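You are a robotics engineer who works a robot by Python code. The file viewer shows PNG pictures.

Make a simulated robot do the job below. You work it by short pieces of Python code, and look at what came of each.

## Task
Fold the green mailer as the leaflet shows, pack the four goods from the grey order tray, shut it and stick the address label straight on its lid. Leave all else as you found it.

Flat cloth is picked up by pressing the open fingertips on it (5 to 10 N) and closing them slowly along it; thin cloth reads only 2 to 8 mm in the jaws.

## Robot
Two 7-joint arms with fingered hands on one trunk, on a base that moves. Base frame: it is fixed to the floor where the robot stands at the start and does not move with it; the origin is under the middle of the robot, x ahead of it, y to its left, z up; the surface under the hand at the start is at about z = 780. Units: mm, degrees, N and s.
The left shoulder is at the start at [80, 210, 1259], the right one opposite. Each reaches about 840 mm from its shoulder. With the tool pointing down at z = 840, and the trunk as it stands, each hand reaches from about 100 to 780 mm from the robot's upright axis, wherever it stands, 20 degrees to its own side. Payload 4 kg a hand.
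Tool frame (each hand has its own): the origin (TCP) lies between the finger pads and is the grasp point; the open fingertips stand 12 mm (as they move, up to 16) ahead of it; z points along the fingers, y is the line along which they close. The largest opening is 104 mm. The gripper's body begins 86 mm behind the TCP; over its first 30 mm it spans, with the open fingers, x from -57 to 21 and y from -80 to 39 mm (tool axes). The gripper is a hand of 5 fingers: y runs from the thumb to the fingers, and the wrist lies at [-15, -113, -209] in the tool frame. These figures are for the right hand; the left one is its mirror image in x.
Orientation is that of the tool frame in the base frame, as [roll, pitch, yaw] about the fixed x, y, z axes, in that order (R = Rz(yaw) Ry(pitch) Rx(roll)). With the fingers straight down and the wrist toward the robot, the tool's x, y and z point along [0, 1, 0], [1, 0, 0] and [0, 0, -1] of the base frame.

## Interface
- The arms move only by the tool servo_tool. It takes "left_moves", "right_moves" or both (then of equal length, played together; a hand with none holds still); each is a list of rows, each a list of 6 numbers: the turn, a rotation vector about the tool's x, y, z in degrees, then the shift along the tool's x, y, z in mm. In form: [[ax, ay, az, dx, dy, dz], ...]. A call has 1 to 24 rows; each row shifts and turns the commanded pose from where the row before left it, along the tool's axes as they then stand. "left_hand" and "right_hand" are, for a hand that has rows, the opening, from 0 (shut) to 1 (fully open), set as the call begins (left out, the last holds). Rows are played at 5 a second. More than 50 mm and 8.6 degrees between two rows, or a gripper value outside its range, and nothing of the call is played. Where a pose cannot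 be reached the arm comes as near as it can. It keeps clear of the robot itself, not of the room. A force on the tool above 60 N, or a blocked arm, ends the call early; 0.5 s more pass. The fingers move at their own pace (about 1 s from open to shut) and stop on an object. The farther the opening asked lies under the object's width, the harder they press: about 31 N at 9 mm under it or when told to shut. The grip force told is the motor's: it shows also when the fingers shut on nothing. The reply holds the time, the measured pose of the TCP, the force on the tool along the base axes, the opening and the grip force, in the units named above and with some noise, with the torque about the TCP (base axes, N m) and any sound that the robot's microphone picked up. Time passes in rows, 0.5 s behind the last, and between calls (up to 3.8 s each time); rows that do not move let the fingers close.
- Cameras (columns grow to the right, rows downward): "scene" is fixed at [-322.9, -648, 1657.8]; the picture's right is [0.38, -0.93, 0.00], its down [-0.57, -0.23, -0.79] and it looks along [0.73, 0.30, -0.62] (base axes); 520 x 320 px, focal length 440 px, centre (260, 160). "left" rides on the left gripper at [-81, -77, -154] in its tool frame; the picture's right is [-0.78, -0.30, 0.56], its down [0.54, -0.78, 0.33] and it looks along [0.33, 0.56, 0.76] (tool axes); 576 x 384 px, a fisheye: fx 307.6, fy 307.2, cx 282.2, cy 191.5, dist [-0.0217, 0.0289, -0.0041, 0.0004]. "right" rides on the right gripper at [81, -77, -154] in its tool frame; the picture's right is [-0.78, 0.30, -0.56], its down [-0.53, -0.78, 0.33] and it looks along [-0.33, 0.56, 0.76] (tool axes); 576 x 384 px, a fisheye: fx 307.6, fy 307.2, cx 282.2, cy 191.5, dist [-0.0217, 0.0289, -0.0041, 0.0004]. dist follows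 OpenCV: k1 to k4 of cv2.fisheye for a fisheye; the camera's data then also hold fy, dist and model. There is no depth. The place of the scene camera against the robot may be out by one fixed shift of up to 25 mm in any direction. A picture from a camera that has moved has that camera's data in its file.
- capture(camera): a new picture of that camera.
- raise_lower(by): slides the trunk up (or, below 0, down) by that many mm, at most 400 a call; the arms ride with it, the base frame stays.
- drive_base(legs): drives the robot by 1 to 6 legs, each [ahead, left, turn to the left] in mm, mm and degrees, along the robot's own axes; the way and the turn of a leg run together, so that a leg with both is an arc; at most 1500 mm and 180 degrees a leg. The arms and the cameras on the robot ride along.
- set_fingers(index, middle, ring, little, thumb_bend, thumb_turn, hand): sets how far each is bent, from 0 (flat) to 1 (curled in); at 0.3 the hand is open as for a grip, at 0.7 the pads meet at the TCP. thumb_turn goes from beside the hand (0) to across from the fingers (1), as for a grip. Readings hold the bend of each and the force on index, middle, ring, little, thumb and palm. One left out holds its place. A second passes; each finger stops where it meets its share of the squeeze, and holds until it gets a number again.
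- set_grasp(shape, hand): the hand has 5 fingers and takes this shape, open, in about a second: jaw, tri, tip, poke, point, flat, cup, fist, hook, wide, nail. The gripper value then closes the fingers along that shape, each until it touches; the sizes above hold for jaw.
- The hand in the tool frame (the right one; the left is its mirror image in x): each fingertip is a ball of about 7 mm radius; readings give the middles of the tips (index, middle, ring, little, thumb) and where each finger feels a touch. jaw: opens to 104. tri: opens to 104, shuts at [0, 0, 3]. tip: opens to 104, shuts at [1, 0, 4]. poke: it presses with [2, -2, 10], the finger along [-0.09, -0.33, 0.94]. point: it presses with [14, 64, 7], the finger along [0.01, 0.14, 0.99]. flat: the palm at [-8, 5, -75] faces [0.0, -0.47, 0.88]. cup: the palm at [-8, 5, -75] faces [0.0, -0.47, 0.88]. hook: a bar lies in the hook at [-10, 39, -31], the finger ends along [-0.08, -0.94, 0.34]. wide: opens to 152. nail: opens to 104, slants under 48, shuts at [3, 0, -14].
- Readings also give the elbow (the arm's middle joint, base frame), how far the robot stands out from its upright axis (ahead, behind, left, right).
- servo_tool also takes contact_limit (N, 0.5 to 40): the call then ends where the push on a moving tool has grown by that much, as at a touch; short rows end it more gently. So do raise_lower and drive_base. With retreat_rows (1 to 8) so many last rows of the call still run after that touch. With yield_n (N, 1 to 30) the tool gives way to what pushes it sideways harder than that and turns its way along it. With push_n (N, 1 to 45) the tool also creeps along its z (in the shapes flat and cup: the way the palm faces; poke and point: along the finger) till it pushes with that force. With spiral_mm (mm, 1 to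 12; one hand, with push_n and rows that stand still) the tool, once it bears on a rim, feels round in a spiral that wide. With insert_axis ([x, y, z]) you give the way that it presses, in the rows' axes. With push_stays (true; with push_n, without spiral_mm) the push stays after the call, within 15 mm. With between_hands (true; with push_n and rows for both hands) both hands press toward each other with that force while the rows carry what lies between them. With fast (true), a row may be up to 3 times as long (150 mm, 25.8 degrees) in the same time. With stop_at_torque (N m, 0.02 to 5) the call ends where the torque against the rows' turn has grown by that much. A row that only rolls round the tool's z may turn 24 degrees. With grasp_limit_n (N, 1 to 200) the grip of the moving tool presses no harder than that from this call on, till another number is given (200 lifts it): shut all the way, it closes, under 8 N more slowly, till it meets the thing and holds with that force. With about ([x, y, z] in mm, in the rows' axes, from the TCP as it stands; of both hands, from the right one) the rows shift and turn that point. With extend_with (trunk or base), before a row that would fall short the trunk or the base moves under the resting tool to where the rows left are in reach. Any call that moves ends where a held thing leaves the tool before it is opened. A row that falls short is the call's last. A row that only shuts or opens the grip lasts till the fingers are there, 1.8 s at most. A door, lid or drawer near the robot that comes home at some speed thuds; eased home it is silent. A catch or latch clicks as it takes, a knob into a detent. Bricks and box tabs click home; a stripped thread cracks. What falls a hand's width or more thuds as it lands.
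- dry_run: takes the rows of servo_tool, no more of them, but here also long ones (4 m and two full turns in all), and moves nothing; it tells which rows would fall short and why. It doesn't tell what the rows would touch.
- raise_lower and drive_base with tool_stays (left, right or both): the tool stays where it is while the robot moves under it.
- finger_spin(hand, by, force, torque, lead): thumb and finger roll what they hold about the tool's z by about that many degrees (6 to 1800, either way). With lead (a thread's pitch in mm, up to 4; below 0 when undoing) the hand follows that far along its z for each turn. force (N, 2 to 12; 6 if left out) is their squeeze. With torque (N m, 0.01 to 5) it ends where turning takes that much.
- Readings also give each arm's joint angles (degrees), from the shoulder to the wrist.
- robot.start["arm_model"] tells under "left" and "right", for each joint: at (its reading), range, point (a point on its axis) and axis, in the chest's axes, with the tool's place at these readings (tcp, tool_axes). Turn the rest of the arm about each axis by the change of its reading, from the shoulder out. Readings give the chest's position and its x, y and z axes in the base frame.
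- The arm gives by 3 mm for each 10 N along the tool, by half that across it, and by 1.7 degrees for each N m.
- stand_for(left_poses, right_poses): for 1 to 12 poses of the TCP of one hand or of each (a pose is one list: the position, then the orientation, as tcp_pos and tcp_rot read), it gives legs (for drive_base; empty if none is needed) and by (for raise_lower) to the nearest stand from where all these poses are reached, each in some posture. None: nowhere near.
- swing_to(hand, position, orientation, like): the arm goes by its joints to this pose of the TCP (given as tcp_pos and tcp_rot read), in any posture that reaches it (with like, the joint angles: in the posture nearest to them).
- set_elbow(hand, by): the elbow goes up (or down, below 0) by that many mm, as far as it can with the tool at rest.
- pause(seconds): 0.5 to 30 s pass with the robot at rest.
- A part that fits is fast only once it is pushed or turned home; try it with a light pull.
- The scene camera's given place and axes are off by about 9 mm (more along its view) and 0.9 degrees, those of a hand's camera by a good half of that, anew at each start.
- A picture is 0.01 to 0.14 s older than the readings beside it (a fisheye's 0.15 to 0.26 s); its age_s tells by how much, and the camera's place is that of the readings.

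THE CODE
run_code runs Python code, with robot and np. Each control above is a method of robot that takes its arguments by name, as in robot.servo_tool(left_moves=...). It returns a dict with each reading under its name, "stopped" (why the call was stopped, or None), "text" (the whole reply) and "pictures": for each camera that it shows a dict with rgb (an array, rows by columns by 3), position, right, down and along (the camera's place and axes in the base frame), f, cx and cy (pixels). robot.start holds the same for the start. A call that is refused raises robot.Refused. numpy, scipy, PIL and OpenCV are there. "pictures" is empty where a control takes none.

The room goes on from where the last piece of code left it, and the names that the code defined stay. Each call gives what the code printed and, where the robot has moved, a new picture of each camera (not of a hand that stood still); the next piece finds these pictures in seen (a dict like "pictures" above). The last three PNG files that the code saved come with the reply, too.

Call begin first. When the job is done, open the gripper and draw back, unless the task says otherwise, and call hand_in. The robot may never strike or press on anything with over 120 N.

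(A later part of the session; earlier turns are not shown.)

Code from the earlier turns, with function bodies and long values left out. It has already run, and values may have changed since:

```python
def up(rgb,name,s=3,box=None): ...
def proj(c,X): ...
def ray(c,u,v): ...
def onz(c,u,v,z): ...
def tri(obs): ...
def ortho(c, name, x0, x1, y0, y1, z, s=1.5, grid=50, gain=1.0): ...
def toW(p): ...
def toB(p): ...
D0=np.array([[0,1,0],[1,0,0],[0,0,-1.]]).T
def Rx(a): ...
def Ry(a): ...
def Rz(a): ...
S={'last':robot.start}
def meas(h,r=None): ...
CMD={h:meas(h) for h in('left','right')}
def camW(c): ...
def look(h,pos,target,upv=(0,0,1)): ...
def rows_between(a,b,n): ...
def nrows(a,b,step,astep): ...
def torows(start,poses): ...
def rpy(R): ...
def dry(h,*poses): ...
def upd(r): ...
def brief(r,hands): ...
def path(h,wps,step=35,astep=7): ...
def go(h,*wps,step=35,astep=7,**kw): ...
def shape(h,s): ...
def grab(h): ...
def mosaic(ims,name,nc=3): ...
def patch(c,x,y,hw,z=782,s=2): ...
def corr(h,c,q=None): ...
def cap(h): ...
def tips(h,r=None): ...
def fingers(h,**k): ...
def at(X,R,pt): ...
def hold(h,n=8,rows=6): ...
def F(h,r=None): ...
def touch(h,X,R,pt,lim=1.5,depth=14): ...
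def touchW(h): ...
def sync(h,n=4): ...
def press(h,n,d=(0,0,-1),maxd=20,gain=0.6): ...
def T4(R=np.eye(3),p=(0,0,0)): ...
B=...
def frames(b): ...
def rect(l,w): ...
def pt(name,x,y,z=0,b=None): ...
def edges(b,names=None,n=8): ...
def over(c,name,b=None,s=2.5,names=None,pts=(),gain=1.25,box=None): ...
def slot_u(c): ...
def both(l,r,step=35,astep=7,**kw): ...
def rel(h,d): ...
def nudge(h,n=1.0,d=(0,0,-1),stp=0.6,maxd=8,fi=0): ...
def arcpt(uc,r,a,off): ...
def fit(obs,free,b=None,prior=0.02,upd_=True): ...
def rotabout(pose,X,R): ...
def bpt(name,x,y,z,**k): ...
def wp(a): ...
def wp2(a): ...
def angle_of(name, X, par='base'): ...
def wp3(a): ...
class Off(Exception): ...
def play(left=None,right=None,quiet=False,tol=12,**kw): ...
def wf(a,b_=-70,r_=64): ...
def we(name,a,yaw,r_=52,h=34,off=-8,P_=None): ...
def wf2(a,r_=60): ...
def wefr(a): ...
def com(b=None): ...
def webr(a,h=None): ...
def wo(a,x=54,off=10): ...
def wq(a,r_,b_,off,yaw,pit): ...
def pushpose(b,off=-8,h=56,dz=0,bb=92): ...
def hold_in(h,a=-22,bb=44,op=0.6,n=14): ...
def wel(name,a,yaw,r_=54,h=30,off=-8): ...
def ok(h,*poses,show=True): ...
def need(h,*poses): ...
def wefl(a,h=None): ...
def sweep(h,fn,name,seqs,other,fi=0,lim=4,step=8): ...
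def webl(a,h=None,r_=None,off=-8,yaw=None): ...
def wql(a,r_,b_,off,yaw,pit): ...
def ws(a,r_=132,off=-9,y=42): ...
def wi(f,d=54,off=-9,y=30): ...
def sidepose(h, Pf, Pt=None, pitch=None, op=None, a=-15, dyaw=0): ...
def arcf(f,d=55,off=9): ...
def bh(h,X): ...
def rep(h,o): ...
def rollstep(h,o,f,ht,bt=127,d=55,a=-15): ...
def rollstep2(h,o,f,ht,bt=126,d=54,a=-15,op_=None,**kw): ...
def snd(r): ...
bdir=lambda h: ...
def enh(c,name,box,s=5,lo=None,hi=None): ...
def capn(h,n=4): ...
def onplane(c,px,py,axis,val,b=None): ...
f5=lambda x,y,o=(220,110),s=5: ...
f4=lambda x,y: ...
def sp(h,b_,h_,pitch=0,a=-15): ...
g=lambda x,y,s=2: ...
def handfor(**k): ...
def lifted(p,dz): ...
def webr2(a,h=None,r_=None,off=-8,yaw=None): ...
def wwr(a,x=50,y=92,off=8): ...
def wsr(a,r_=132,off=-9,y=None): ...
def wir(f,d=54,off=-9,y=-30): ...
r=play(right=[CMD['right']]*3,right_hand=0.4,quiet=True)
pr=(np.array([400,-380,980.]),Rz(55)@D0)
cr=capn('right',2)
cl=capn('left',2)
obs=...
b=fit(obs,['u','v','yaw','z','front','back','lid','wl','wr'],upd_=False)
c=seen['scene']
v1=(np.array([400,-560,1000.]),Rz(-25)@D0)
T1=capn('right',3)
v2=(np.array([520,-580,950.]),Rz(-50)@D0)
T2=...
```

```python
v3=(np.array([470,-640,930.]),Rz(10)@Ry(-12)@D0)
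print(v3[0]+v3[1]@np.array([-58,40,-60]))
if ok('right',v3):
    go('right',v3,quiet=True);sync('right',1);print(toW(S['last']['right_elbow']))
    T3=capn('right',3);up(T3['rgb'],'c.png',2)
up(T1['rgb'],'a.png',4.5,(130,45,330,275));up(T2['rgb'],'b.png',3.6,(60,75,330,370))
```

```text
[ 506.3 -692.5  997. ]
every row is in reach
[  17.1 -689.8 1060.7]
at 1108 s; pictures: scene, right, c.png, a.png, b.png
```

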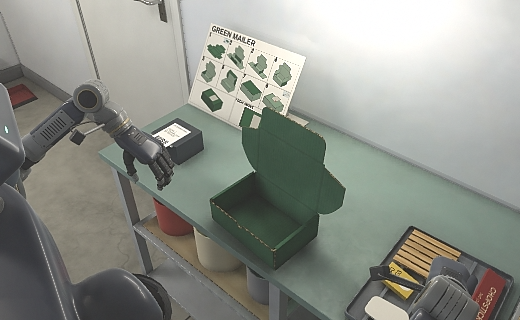

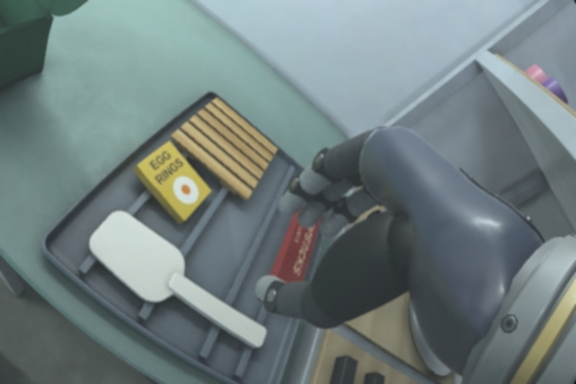

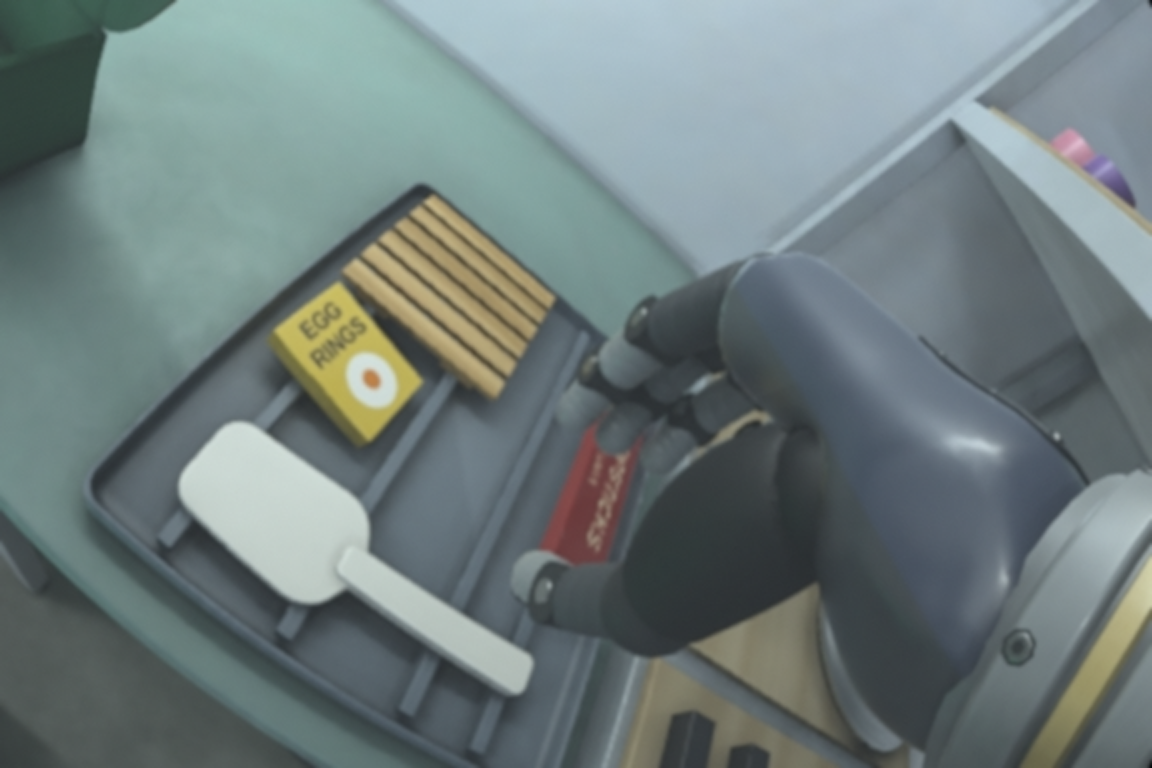

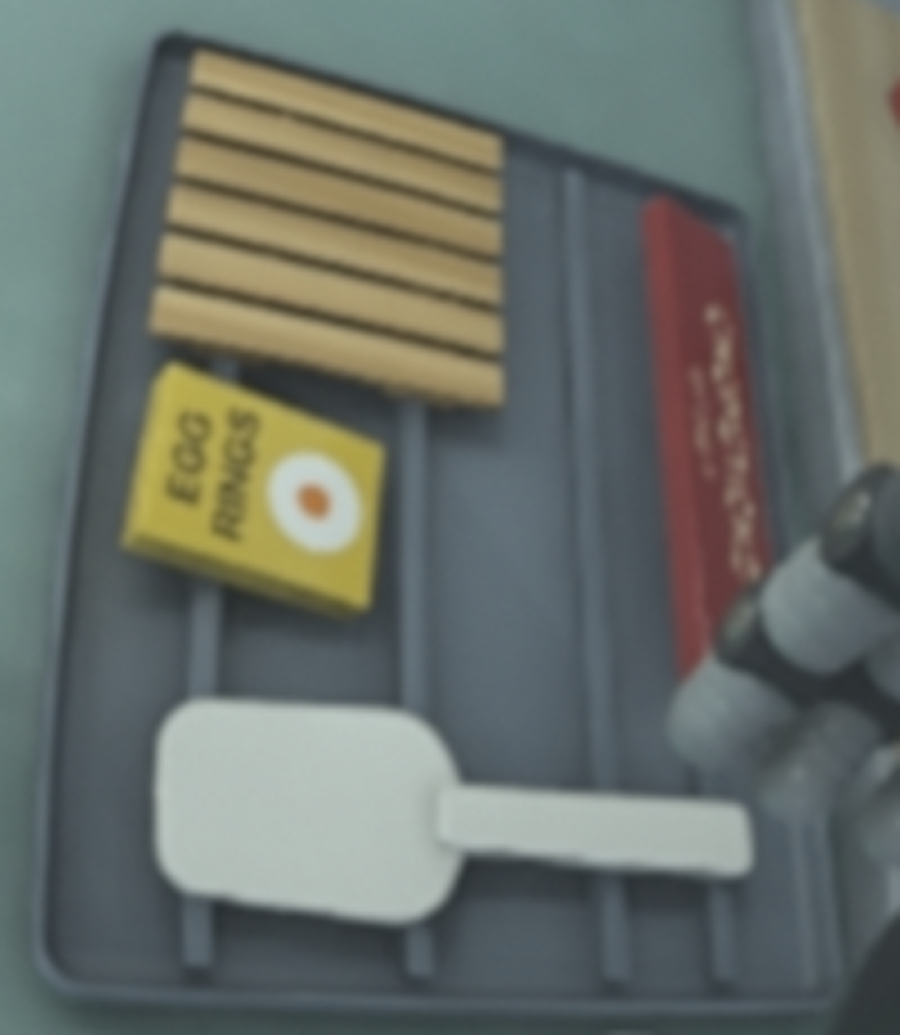

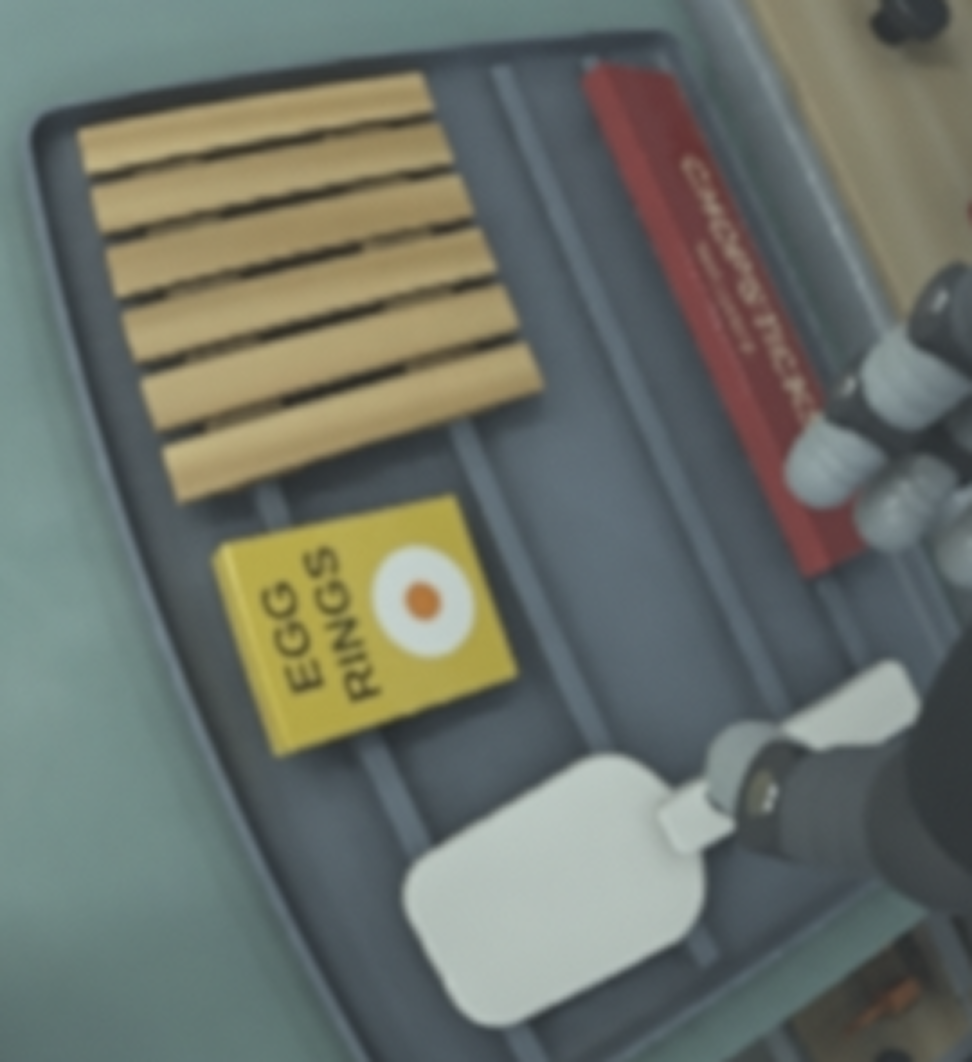

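```python
a1=lambda x,y:(T1,*f5(x,y,(130,45),4.5));a2=lambda x,y:(T2,*f5(x,y,(60,75),3.6));a3=lambda x,y:(T3,*g(x,y))
G={'triv BL':[a1(196,50),a2(78,130),a3(432,195)],'triv BR':[a1(503,138),a2(421,71),a3(556,297)],'triv FR':[a1(504,392),a2(543,378),a3(502,388)],'triv FL':[a1(151,318),a2(178,492),a3(345,268)],
'egg BL':[a1(172,360),a2(225,545),a3(339,281)],'egg BR':[a1(386,445),a2(455,494),a3(424,380)],'egg FR':[a1(372,598),a2(518,672),a3(368,441)],'egg FL':[a1(133,533),a2(283,752),a3(273,328)],'yolk':[a1(314,502),a2(422,601),a3(371,378)],
'egg FL low':[a1(122,548),a2(272,752),a3(268,345)],
'chop BL top':[a1(664,195),a2(603,63)],'chop BL low':[a1(642,212),a2(583,82)],'chop BR top':[a1(730,240),a2(672,73)],
'hand end B':[a1(750,803),a2(897,660),a3(534,655)],'hand end F':[a1(753,872),a3(518,693)],'hand st B':[a1(443,785),a2(660,805),a3(347,546)],'hand st F':[a1(443,842),a2(678,855),a3(335,572)],
'rib1 F':[a1(198,966),a3(166,540)],'rib2 F':[a1(420,974),a2(705,958),a3(287,632)],'rib3 F':[a1(617,980),a3(408,710)],'rib4 F':[a1(724,980),a3(477,750)],'rib3 B':[a1(572,172),a2(502,68),a3(584,333)],
'tray BL':[a1(162,34),a2(33,118),a3(424,183)],'tray FL':[a1(42,985),a3(85,490)],'tray BR':[a1(748,212),a2(678,34)]}
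GP={}
for k,o in G.items():
    X,res=tri(o);GP[k]=X;print(k,np.round(X,1),np.abs(res).max())
ortho(T1,'a.png',390,800,-820,-470,805,s=2.4,gain=1.2);ortho(T2,'b.png',390,800,-820,-470,805,s=2.4,gain=1.2);ortho(T3,'c.png',390,800,-820,-470,805,s=2.4,gain=1.2)
```

```text
triv BL [ 723.6 -510.1  796.8] 0.7
triv BR [ 724.3 -629.8  799.8] 0.5
triv FR [ 606.4 -629.4  805.5] 0.8
triv FL [ 606.2 -512.2  798.1] 0.7
egg BL [ 586.6 -518.5  807.6] 0.7
egg BR [ 581.9 -591.7  795.7] 0.6
egg FR [ 527.  -588.1  796.1] 1.7
egg FL [ 531.2 -513.6  806.9] 1.1
yolk [ 555.4 -568.3  798.9] 0.8
egg FL low [ 532.9 -513.7  790.8] 0.9
chop BL top [ 715.9 -697.5  807.3] 0.4
chop BL low [ 717.2 -696.6  792.8] 0.4
chop BR top [ 716.3 -736.9  795.5] 0.3
hand end B [ 477.2 -715.1  803. ] 1.1
hand end F [ 451.  -708.5  812.2] 0.3
hand st B [ 472.6 -610.2  797.8] 3.2
hand st F [ 456.7 -610.5  797.2] 0.7
rib1 F [ 418.4 -542.1  792.3] 1.5
rib2 F [ 421.  -607.2  788.5] 1.3
rib3 F [ 420.3 -669.4  794. ] 1.2
rib4 F [ 420.7 -709.3  792.8] 0.7
rib3 B [ 727.3 -665.4  790.9] 0.8
tray BL [ 733.4 -497.3  792.4] 0.8
tray FL [ 410.6 -500.7  789.5] 1.6
tray BR [ 733.1 -745.8  798.4] 0.3
at 1108 s; pictures: a.png, b.png, c.png
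```

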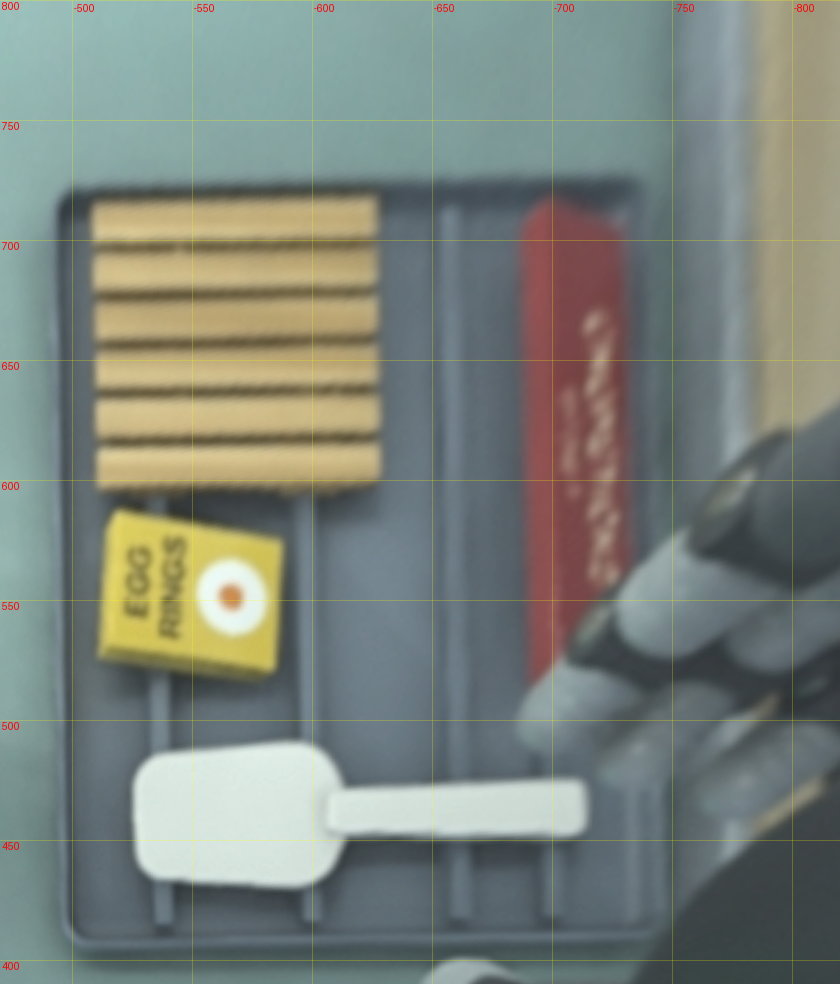

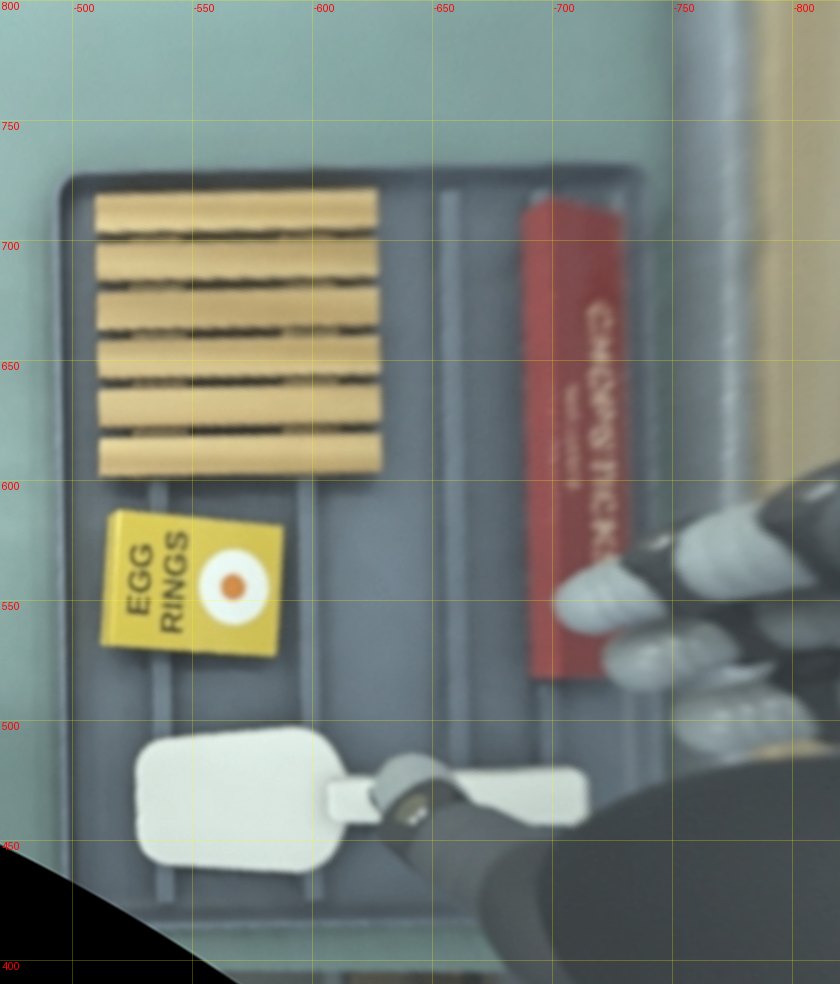

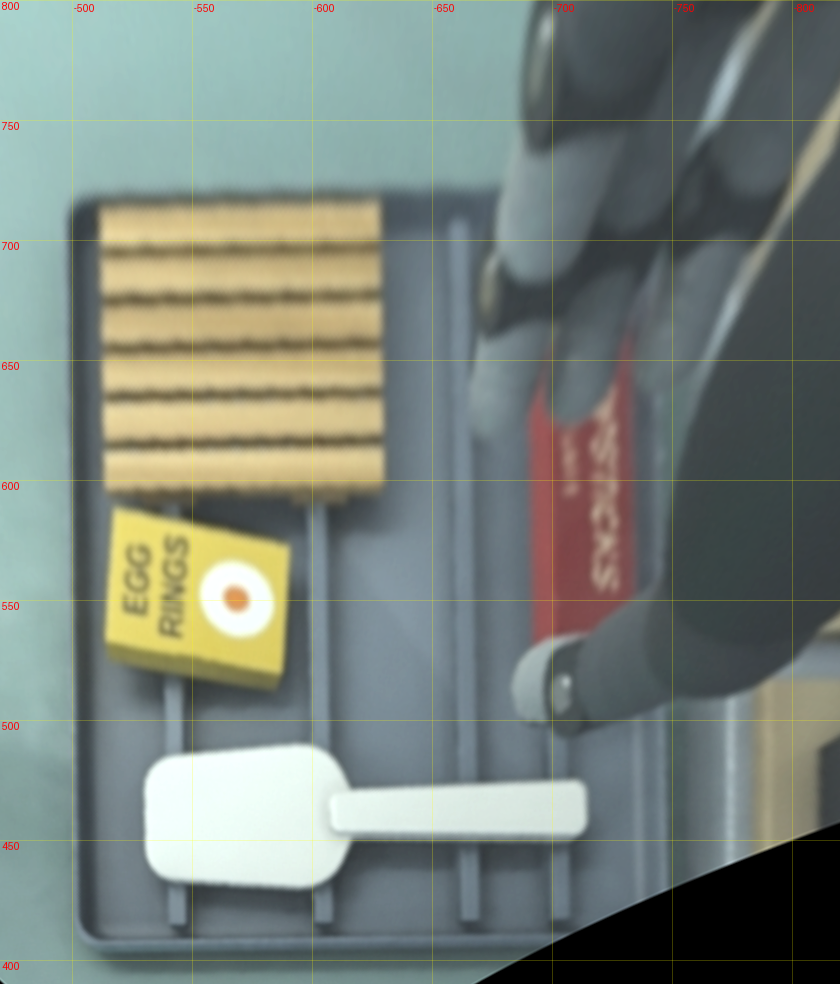

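```python
def onv(c,px,py,v):
    d=ray(c,px,py);t=(v-c['position'][1])/d[1];return np.round(c['position']+t*d)
for v in (-780,-795,-810):
    print(v,[onv(T1,*g(*p),v) for p in[(888,0),(1090,480),(598,62),(660,700)]],[onv(T2,*g(*p),v) for p in[(960,0),(1152,420)]],[onv(T3,*g(*p),v) for p in[(955,120),(1152,345)]])
def drive(du,dv=0,**kw):
    x,y,hd=S['last']['robot x, y, heading']
    d=Rz(-hd)@toB([du,dv,0])
    r=upd(robot.drive_base(legs=[[float(d[0]),float(d[1]),0]],**kw))
    if r['stopped']: print('STOP',r['stopped'])
    snd(r)
    for h in('left','right'):
        CMD[h]=meas(h)
    x,y,hd=r['robot x, y, heading'];print('base',toW([x,y,0])[:2],hd);return r
pl=(np.array([280,150,980.]),Rz(-45)@D0);pr=(np.array([360,-560,960.]),Rz(0)@D0)
need('left',pl);need('right',pr)
both([pl],[pr],quiet=True)
drive(120,0);print(sync('right',2),sync('left',1));print(toW(S['last']['right_elbow']))
shape('right','tri');print(S['last']['right_fingertips'])
r=play(right=[CMD['right']]*4,right_hand=0.45,quiet=True);print(r['right_fingertips'],r['right_gripper_width'])
```

```text
-780 [array([ 717., -780., 1109.]), array([ 381., -780., 1107.]), array([ 944., -780.,  794.]), array([ 281., -780.,  781.])] [array([ 640., -780., 1104.]), array([ 426., -780., 1099.])] [array([ 921., -780., 1109.]), array([ 555., -780., 1102.])]
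-795 [array([ 733., -795., 1107.]), array([ 381., -795., 1105.]), array([ 971., -795.,  778.]), array([ 277., -795.,  765.])] [array([ 645., -795., 1105.]), array([ 421., -795., 1099.])] [array([ 964., -795., 1113.]), array([ 570., -795., 1105.])]
-810 [array([ 750., -810., 1105.]), array([ 382., -810., 1103.]), array([ 997., -810.,  761.]), array([ 273., -810.,  748.])] [array([ 650., -810., 1105.]), array([ 416., -810., 1099.])] [array([1006., -810., 1117.]), array([ 585., -810., 1109.])]
every row is in reach
every row is in reach
base [  41.3 -187.2] -19.6
[ 0.4  0.  -0.2] [ 0.3  0.  -0.2]
[  94.3 -694.7 1125. ]
[[8.3, 55.9, 3.6], [-9.3, 58.9, 4.7], [-24.6, -6.7, -52.8], [-36.1, -9.0, -58.4], [0.0, -58.6, 2.3]]
[[9.0, 30.1, 4.0], [-9.5, 30.6, 4.0], [-24.9, -6.2, -55.2], [-36.1, -7.6, -61.7], [-0.1, -29.7, 2.9]] 46.5
at 1116 s; pictures: scene, right, left
```

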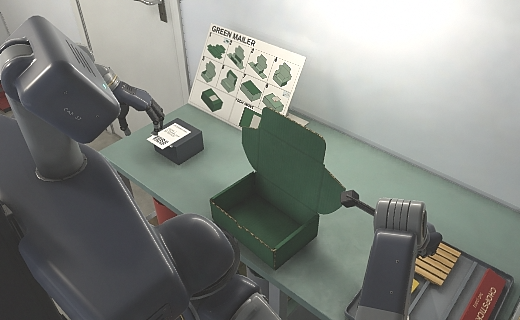

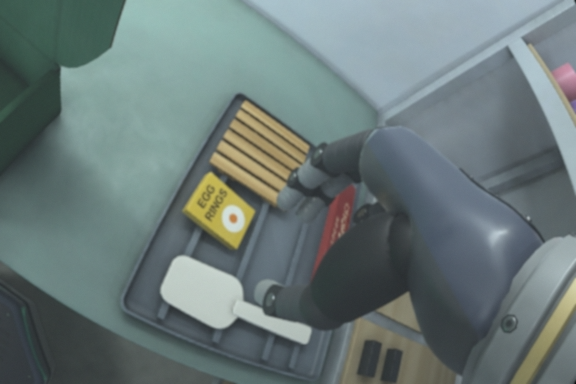

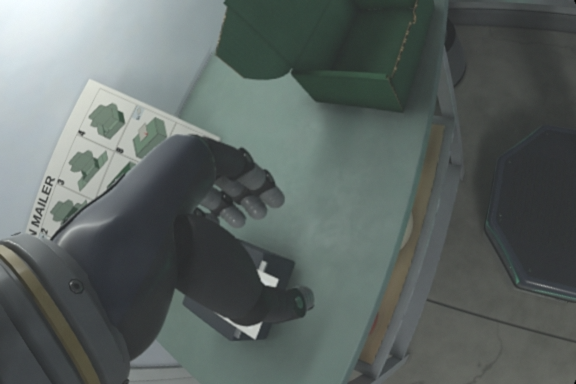

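```python
def elb(h='right'): return np.round(toW(S['last'][h+'_elbow']))
r=upd(robot.set_elbow(hand='right',by=-120));print(r['stopped'],elb())
shape('right','jaw')
seq=[(np.array([520,-570,950.]),Rz(-30)@D0),(np.array([570,-610,930.]),Rz(-60)@D0),(np.array([610,-670,900.]),Rz(-88)@D0)]
need('right',*seq,(np.array([617,-706,805.]),Rz(-90)@D0))
for p in seq:
    go('right',p,quiet=True,right_hand=0.6);print(elb(),S['last']['right_joint angles'])
    if elb()[1]<-715: break
print(sync('right',2))
C1=capn('right',3);up(C1['rgb'],'a.png',2);ortho(C1,'b.png',470,780,-820,-600,803,s=3.5,gain=1.3)
```

```text
None [ 136. -679. 1007.]
every row is in reach
[ 193. -675. 1020.] [70.6, 74.7, -66.0, 106.2, 49.2, -95.3, 51.1]
[ 251. -654. 1034.] [58.0, 76.2, -68.7, 88.4, 36.6, -102.9, 73.8]
[ 305. -621. 1042.] [45.9, 77.9, -68.3, 60.0, 30.3, -103.8, 88.4]
[0.8 1.1 0.8]
at 1124 s; pictures: scene, right, a.png, b.png
```

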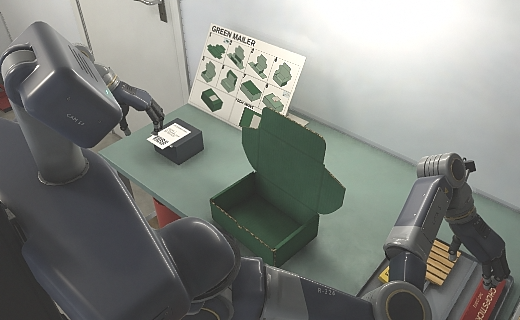

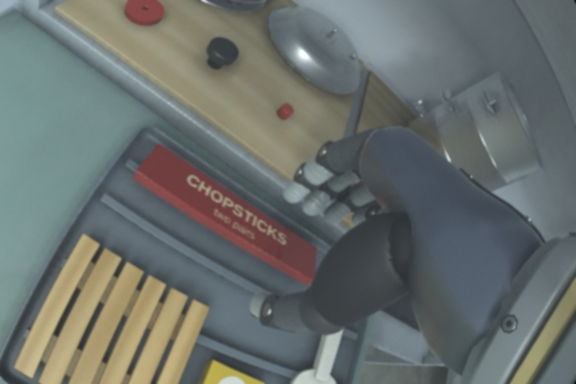

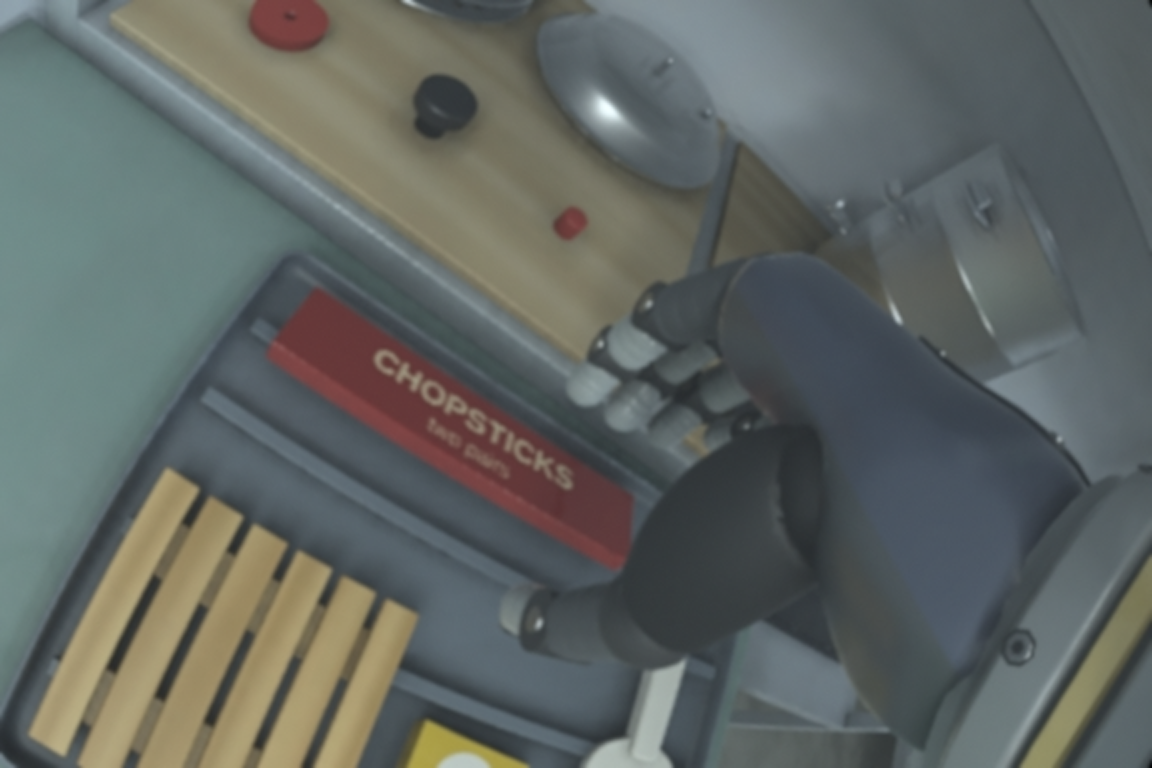

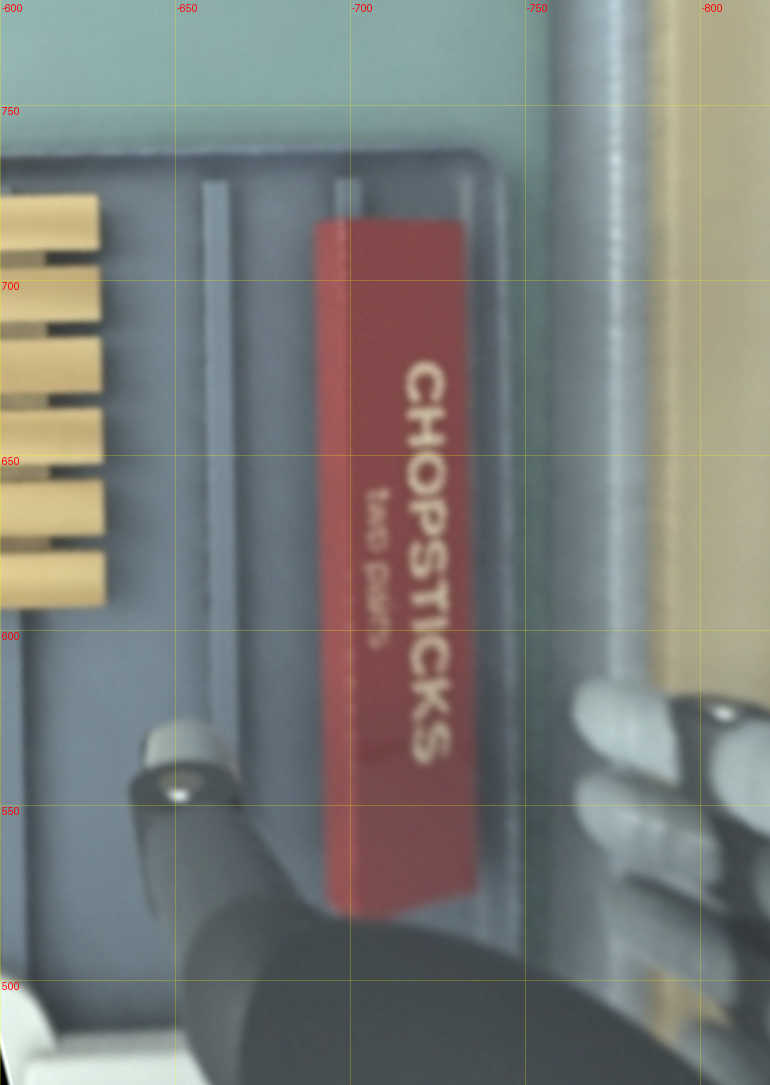

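```python
up(C1['rgb'],'a.png',10,(110,115,200,205))
c1=lambda x,y:(C1,*g(x,y))
for k,o in {'BL top':G['chop BL top']+[c1(280,340)],'BL low':G['chop BL low']+[c1(268,354)],'BR top':G['chop BR top']+[c1(317,289)],'rib3 B':G['rib3 B']+[c1(207,393)],'triv BR':G['triv BR']+[c1(168,467)],'triv FR':G['triv FR']+[c1(418,614)],'tray BR':G['tray BR']+[c1(296,257)],'egg BR':G['egg BR']+[c1(427,720)]}.items():
    X,res=tri(o);print(k,np.round(X,1),np.array(res).ravel())
up(T3['rgb'],'b.png',9,(220,270,330,384))
```

```text
BL top [ 715.  -697.   808.3] [ 0.5 -0.1 -0.1  0.4 -0.7  0.4]
BL low [ 716.9 -696.   793.2] [ 0.3 -0.2 -0.5  0.3  0.3 -0.3]
BR top [ 716.4 -736.5  795.5] [ 0.1 -0.1 -0.5  0.2  0.7 -0.5]
rib3 B [ 729.  -666.2  789.4] [ 0.1 -0.2 -1.1  0.3  0.8  0.3  0.6  0.2]
triv BR [ 724.1 -629.4  800.1] [-0.3 -0.5 -0.2  0.5  0.1  0.   0.8 -0.8]
triv FR [ 607.3 -629.8  804.3] [ 0.4 -0.7 -0.2 -0.3 -0.8  0.7  0.5  0.2]
tray BR [ 733.3 -744.4  798.2] [-0.4 -0.3 -1.2  0.3  2.3 -1.7]
egg BR [ 581.9 -591.2  795.8] [-0.4 -0.6 -0.4  0.7  0.2  0.1  0.9 -1. ]
at 1124 s; pictures: a.png, b.png
```

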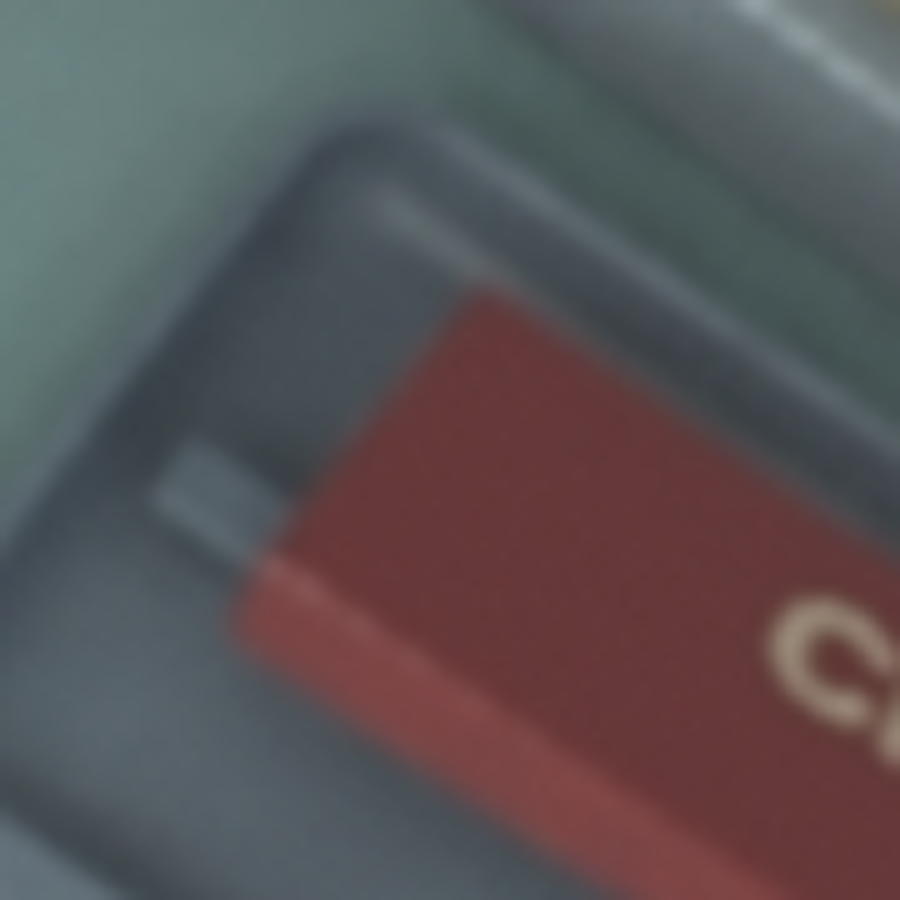

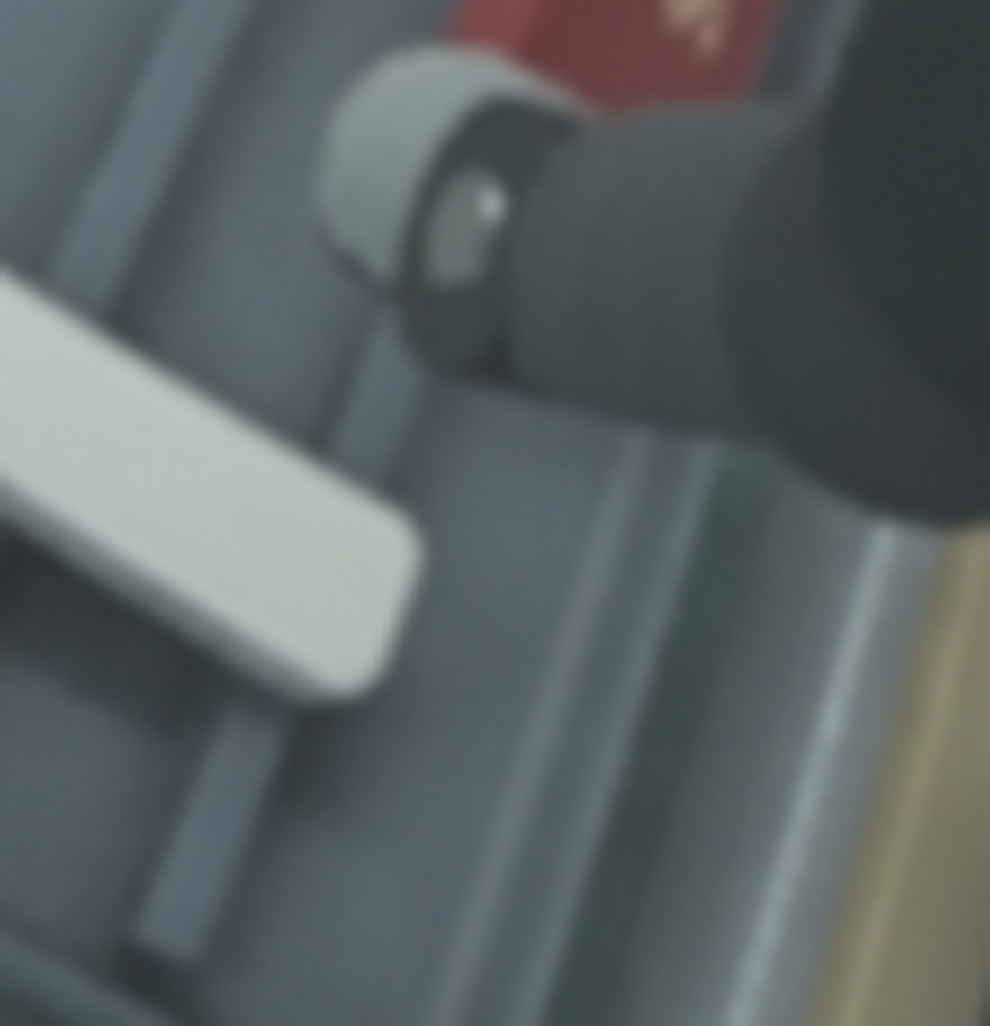

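```python
shape('right','tri');play(right=[CMD['right']]*4,right_hand=0.55,quiet=True)
ft=np.array(S['last']['right_fingertips']);print(ft)
FM=(ft[0]+ft[1])/2
Rc=Rz(-89)@Ry(8)@D0
pc=lambda v,z:at([617,v,z],Rc,FM)
need('right',pc(-743,830),pc(-743,795))
go('right',pc(-743,830),step=20,quiet=True);print(sync('right',3));go('right',pc(-743,812),step=10,quiet=True)
print(tips('right')[[0,1,4]],elb())
def creep(h,d,n=1.0,stp=1.0,maxd=15,fi=(0,1,2,3,4,5)):
    d=np.array(d,float);tot=0
    while tot<maxd:
        r=play(**{h:[rel(h,d*stp)]},quiet=True);tot+=stp
        if max(np.array(r[h+'_finger forces'])[list(fi)])>n or -F(h)@d>n+3.5: break
    print('creep',round(tot,1),r[h+'_finger forces'],touchW(h),F(h));return tot
creep('right',[0,0,-1],1.0,1.2,16);print(tips('right')[[0,1,4]])
C2=capn('right',2);up(C2['rgb'],'a.png',4,(150,90,420,350))
```

```text
[[  8.3  35.7   3.8]
 [-10.1  35.2   3.4]
 [-24.9  -6.8 -55.4]
 [-37.2  -9.3 -62. ]
 [  0.7 -36.2   3.4]]
every row is in reach
[-0.6 -1.6 -1.3]
[[ 627.  -743.   811.1]
 [ 608.6 -742.9  811.5]
 [ 618.1 -672.1  821.9]] [ 299. -616. 1017.]
creep 10.8 [0.1, 2.6, 0.1, 0.0, 0.0, 0.0] [None, [607.7, -742.4, 795.2], None, None, None] [ 0.4 -0.2  2.7]
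[[ 625.4 -741.7  801.2]
 [ 607.4 -743.4  800.6]
 [ 616.1 -672.2  812.1]]
at 1136 s; pictures: scene, right, a.png
```

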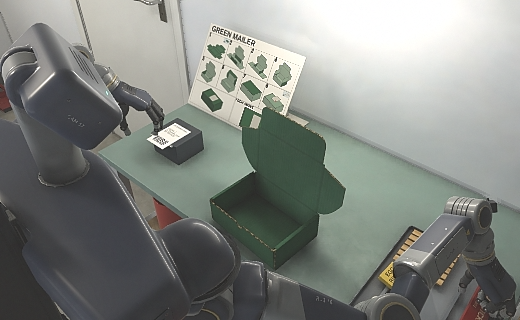

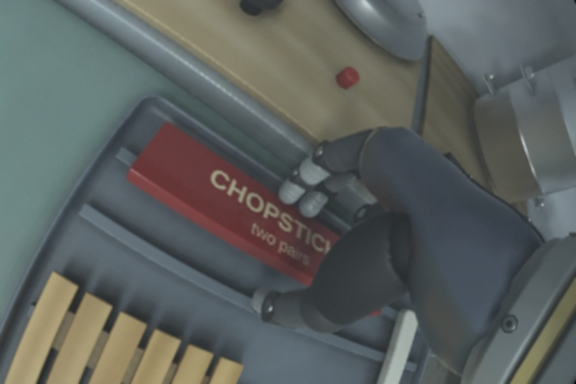

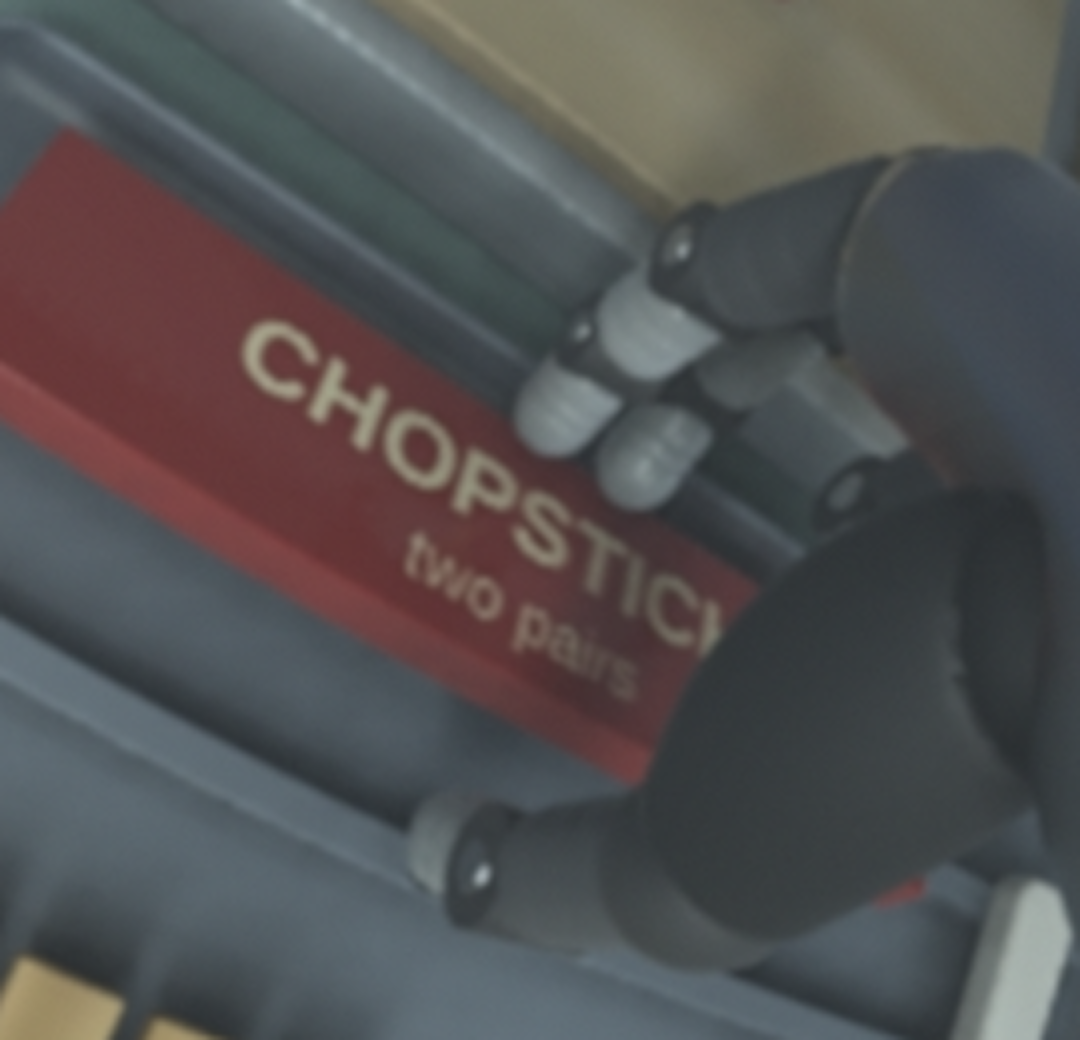

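```python
def tl(h,idx=(0,1,4)):
    r=upd(robot.pause(seconds=0.5));print(np.round(tips(h)[list(idx)],1).tolist(),r[h+'_finger forces'],touchW(h),F(h))
play(right=[rel('right',[0,0,0.6])],quiet=True);tl('right')
for i in range(3):
    play(right=[rel('right',[0,1.1,0]),rel('right',[0,2.2,0])],quiet=True);tl('right')
C3=capn('right',2);ortho(C3,'b.png',470,780,-820,-600,803,s=3.5,gain=1.3)
```

```text
[[625.0, -743.4, 801.2], [607.3, -743.3, 801.2], [615.9, -672.1, 812.5]] [0.2, 2.0, 0.0, 0.0, 0.0, 0.0] [None, [607.6, -742.0, 795.2], None, None, None] [-0.5  0.   1.8]
[[627.7, -740.1, 800.8], [610.8, -740.5, 801.9], [618.6, -668.9, 812.3]] [0.2, 1.6, 0.1, 0.0, 0.0, 0.0] [[628.7, -738.0, 794.9], [610.6, -738.4, 794.0], None, None, None] [ 0.5 -0.3  1.8]
[[627.0, -739.1, 802.9], [609.9, -740.1, 802.0], [617.7, -668.5, 812.3]] [0.0, 2.1, 0.0, 0.1, 0.0, 0.0] [None, [608.9, -737.5, 795.7], None, None, None] [ 0.4 -0.4  1.2]
[[629.0, -736.3, 801.7], [611.4, -736.8, 802.1], [619.2, -665.2, 812.5]] [0.3, 1.6, 0.0, 0.0, 0.0, 0.0] [None, [611.0, -734.1, 794.9], None, None, None] [ 0.9 -0.   1.1]
at 1141 s; pictures: scene, right, b.png
```

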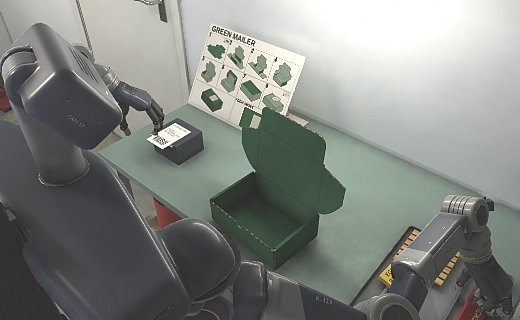

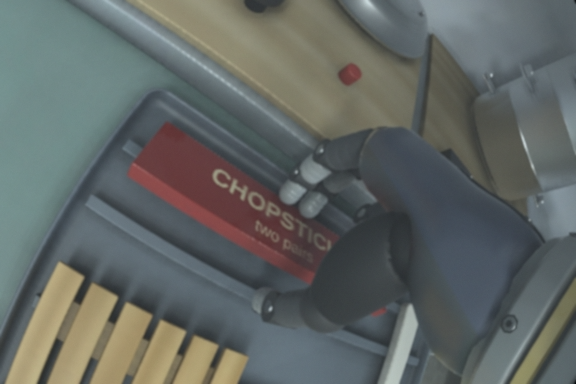

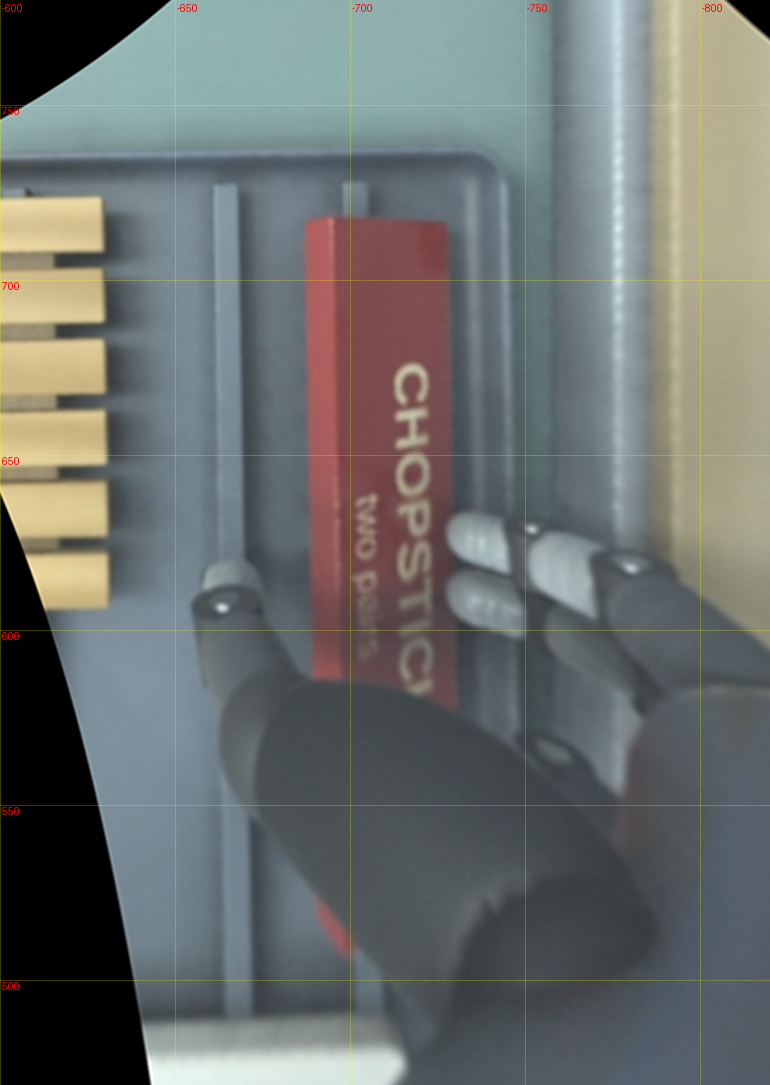

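```python
play(right=[rel('right',[0,-2.5,0.5]),rel('right',[0,-5,0.5])],quiet=True);tl('right')
creep('right',[0,0,-1],1.8,1.2,10);tl('right')
```

```text
[[627.2, -742.8, 800.5], [610.2, -743.4, 800.4], [617.8, -671.4, 811.7]] [0.0, 0.0, 0.0, 0.0, 0.0, 0.0] None [0.5 0.1 0. ]
creep 4.8 [0.5, 2.3, 0.0, 0.1, 0.0, 0.0] [[625.9, -736.3, 795.7], [608.8, -743.5, 796.3], None, None, None] [ 0.5 -0.3  2.8]
[[625.8, -741.8, 797.8], [608.7, -740.7, 797.3], [616.5, -670.4, 808.8]] [0.2, 2.0, 0.0, 0.0, 0.1, 0.0] [[625.4, -735.1, 796.2], [609.1, -746.5, 796.1], None, None, None] [-0.4 -0.7  2.2]
at 1146 s; pictures: scene, right
```

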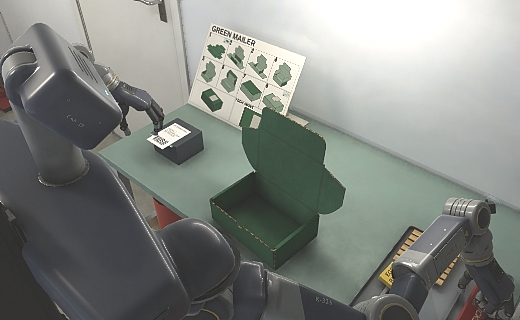

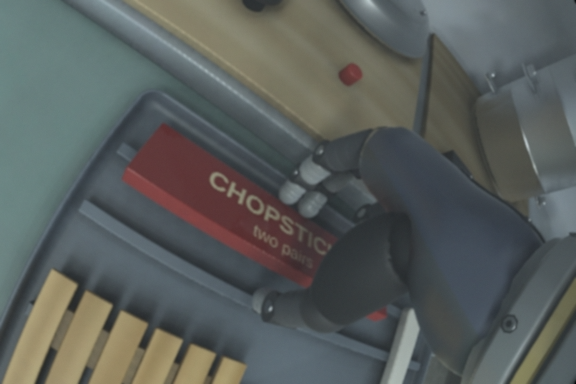

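```python
X=CMD['right'][0]+CMD['right'][1]@FM
p=at(X+[0,0.8,0],Rz(-89)@Ry(5)@D0,FM)
go('right',p,step=2,astep=1.5,quiet=True)
play(right=[rel('right',[0,-1.5,-0.5]),rel('right',[0,-2,-1.5]),rel('right',[0,-2,-2])],right_hand=0.48,grasp_limit_n=6,quiet=True);tl('right')
play(right=[rel('right',[0,0,-1])]*6,right_hand=0.0,grasp_limit_n=6,quiet=True);tl('right');print(S['last']['right_gripper_width'])
C3=capn('right',2);up(C3['rgb'],'a.png',3,(90,70,430,350))
```

```text
[[627.5, -739.3, 795.5], [610.5, -739.5, 796.0], [618.1, -674.1, 802.6]] [0.1, 3.1, 0.0, 0.0, 0.0, 0.0] [None, [609.5, -748.3, 796.0], None, None, None] [-0.7  0.7  2.6]
[[627.5, -730.9, 793.9], [608.3, -731.9, 795.0], [617.0, -692.7, 801.1]] [0.9, 0.7, 0.1, 0.0, 0.1, 0.1] [[626.8, -726.7, 791.8], [607.8, -726.7, 791.7], None, None, None] [-1.1 -1.1  0. ]
31.2
at 1150 s; pictures: scene, right, a.png
```

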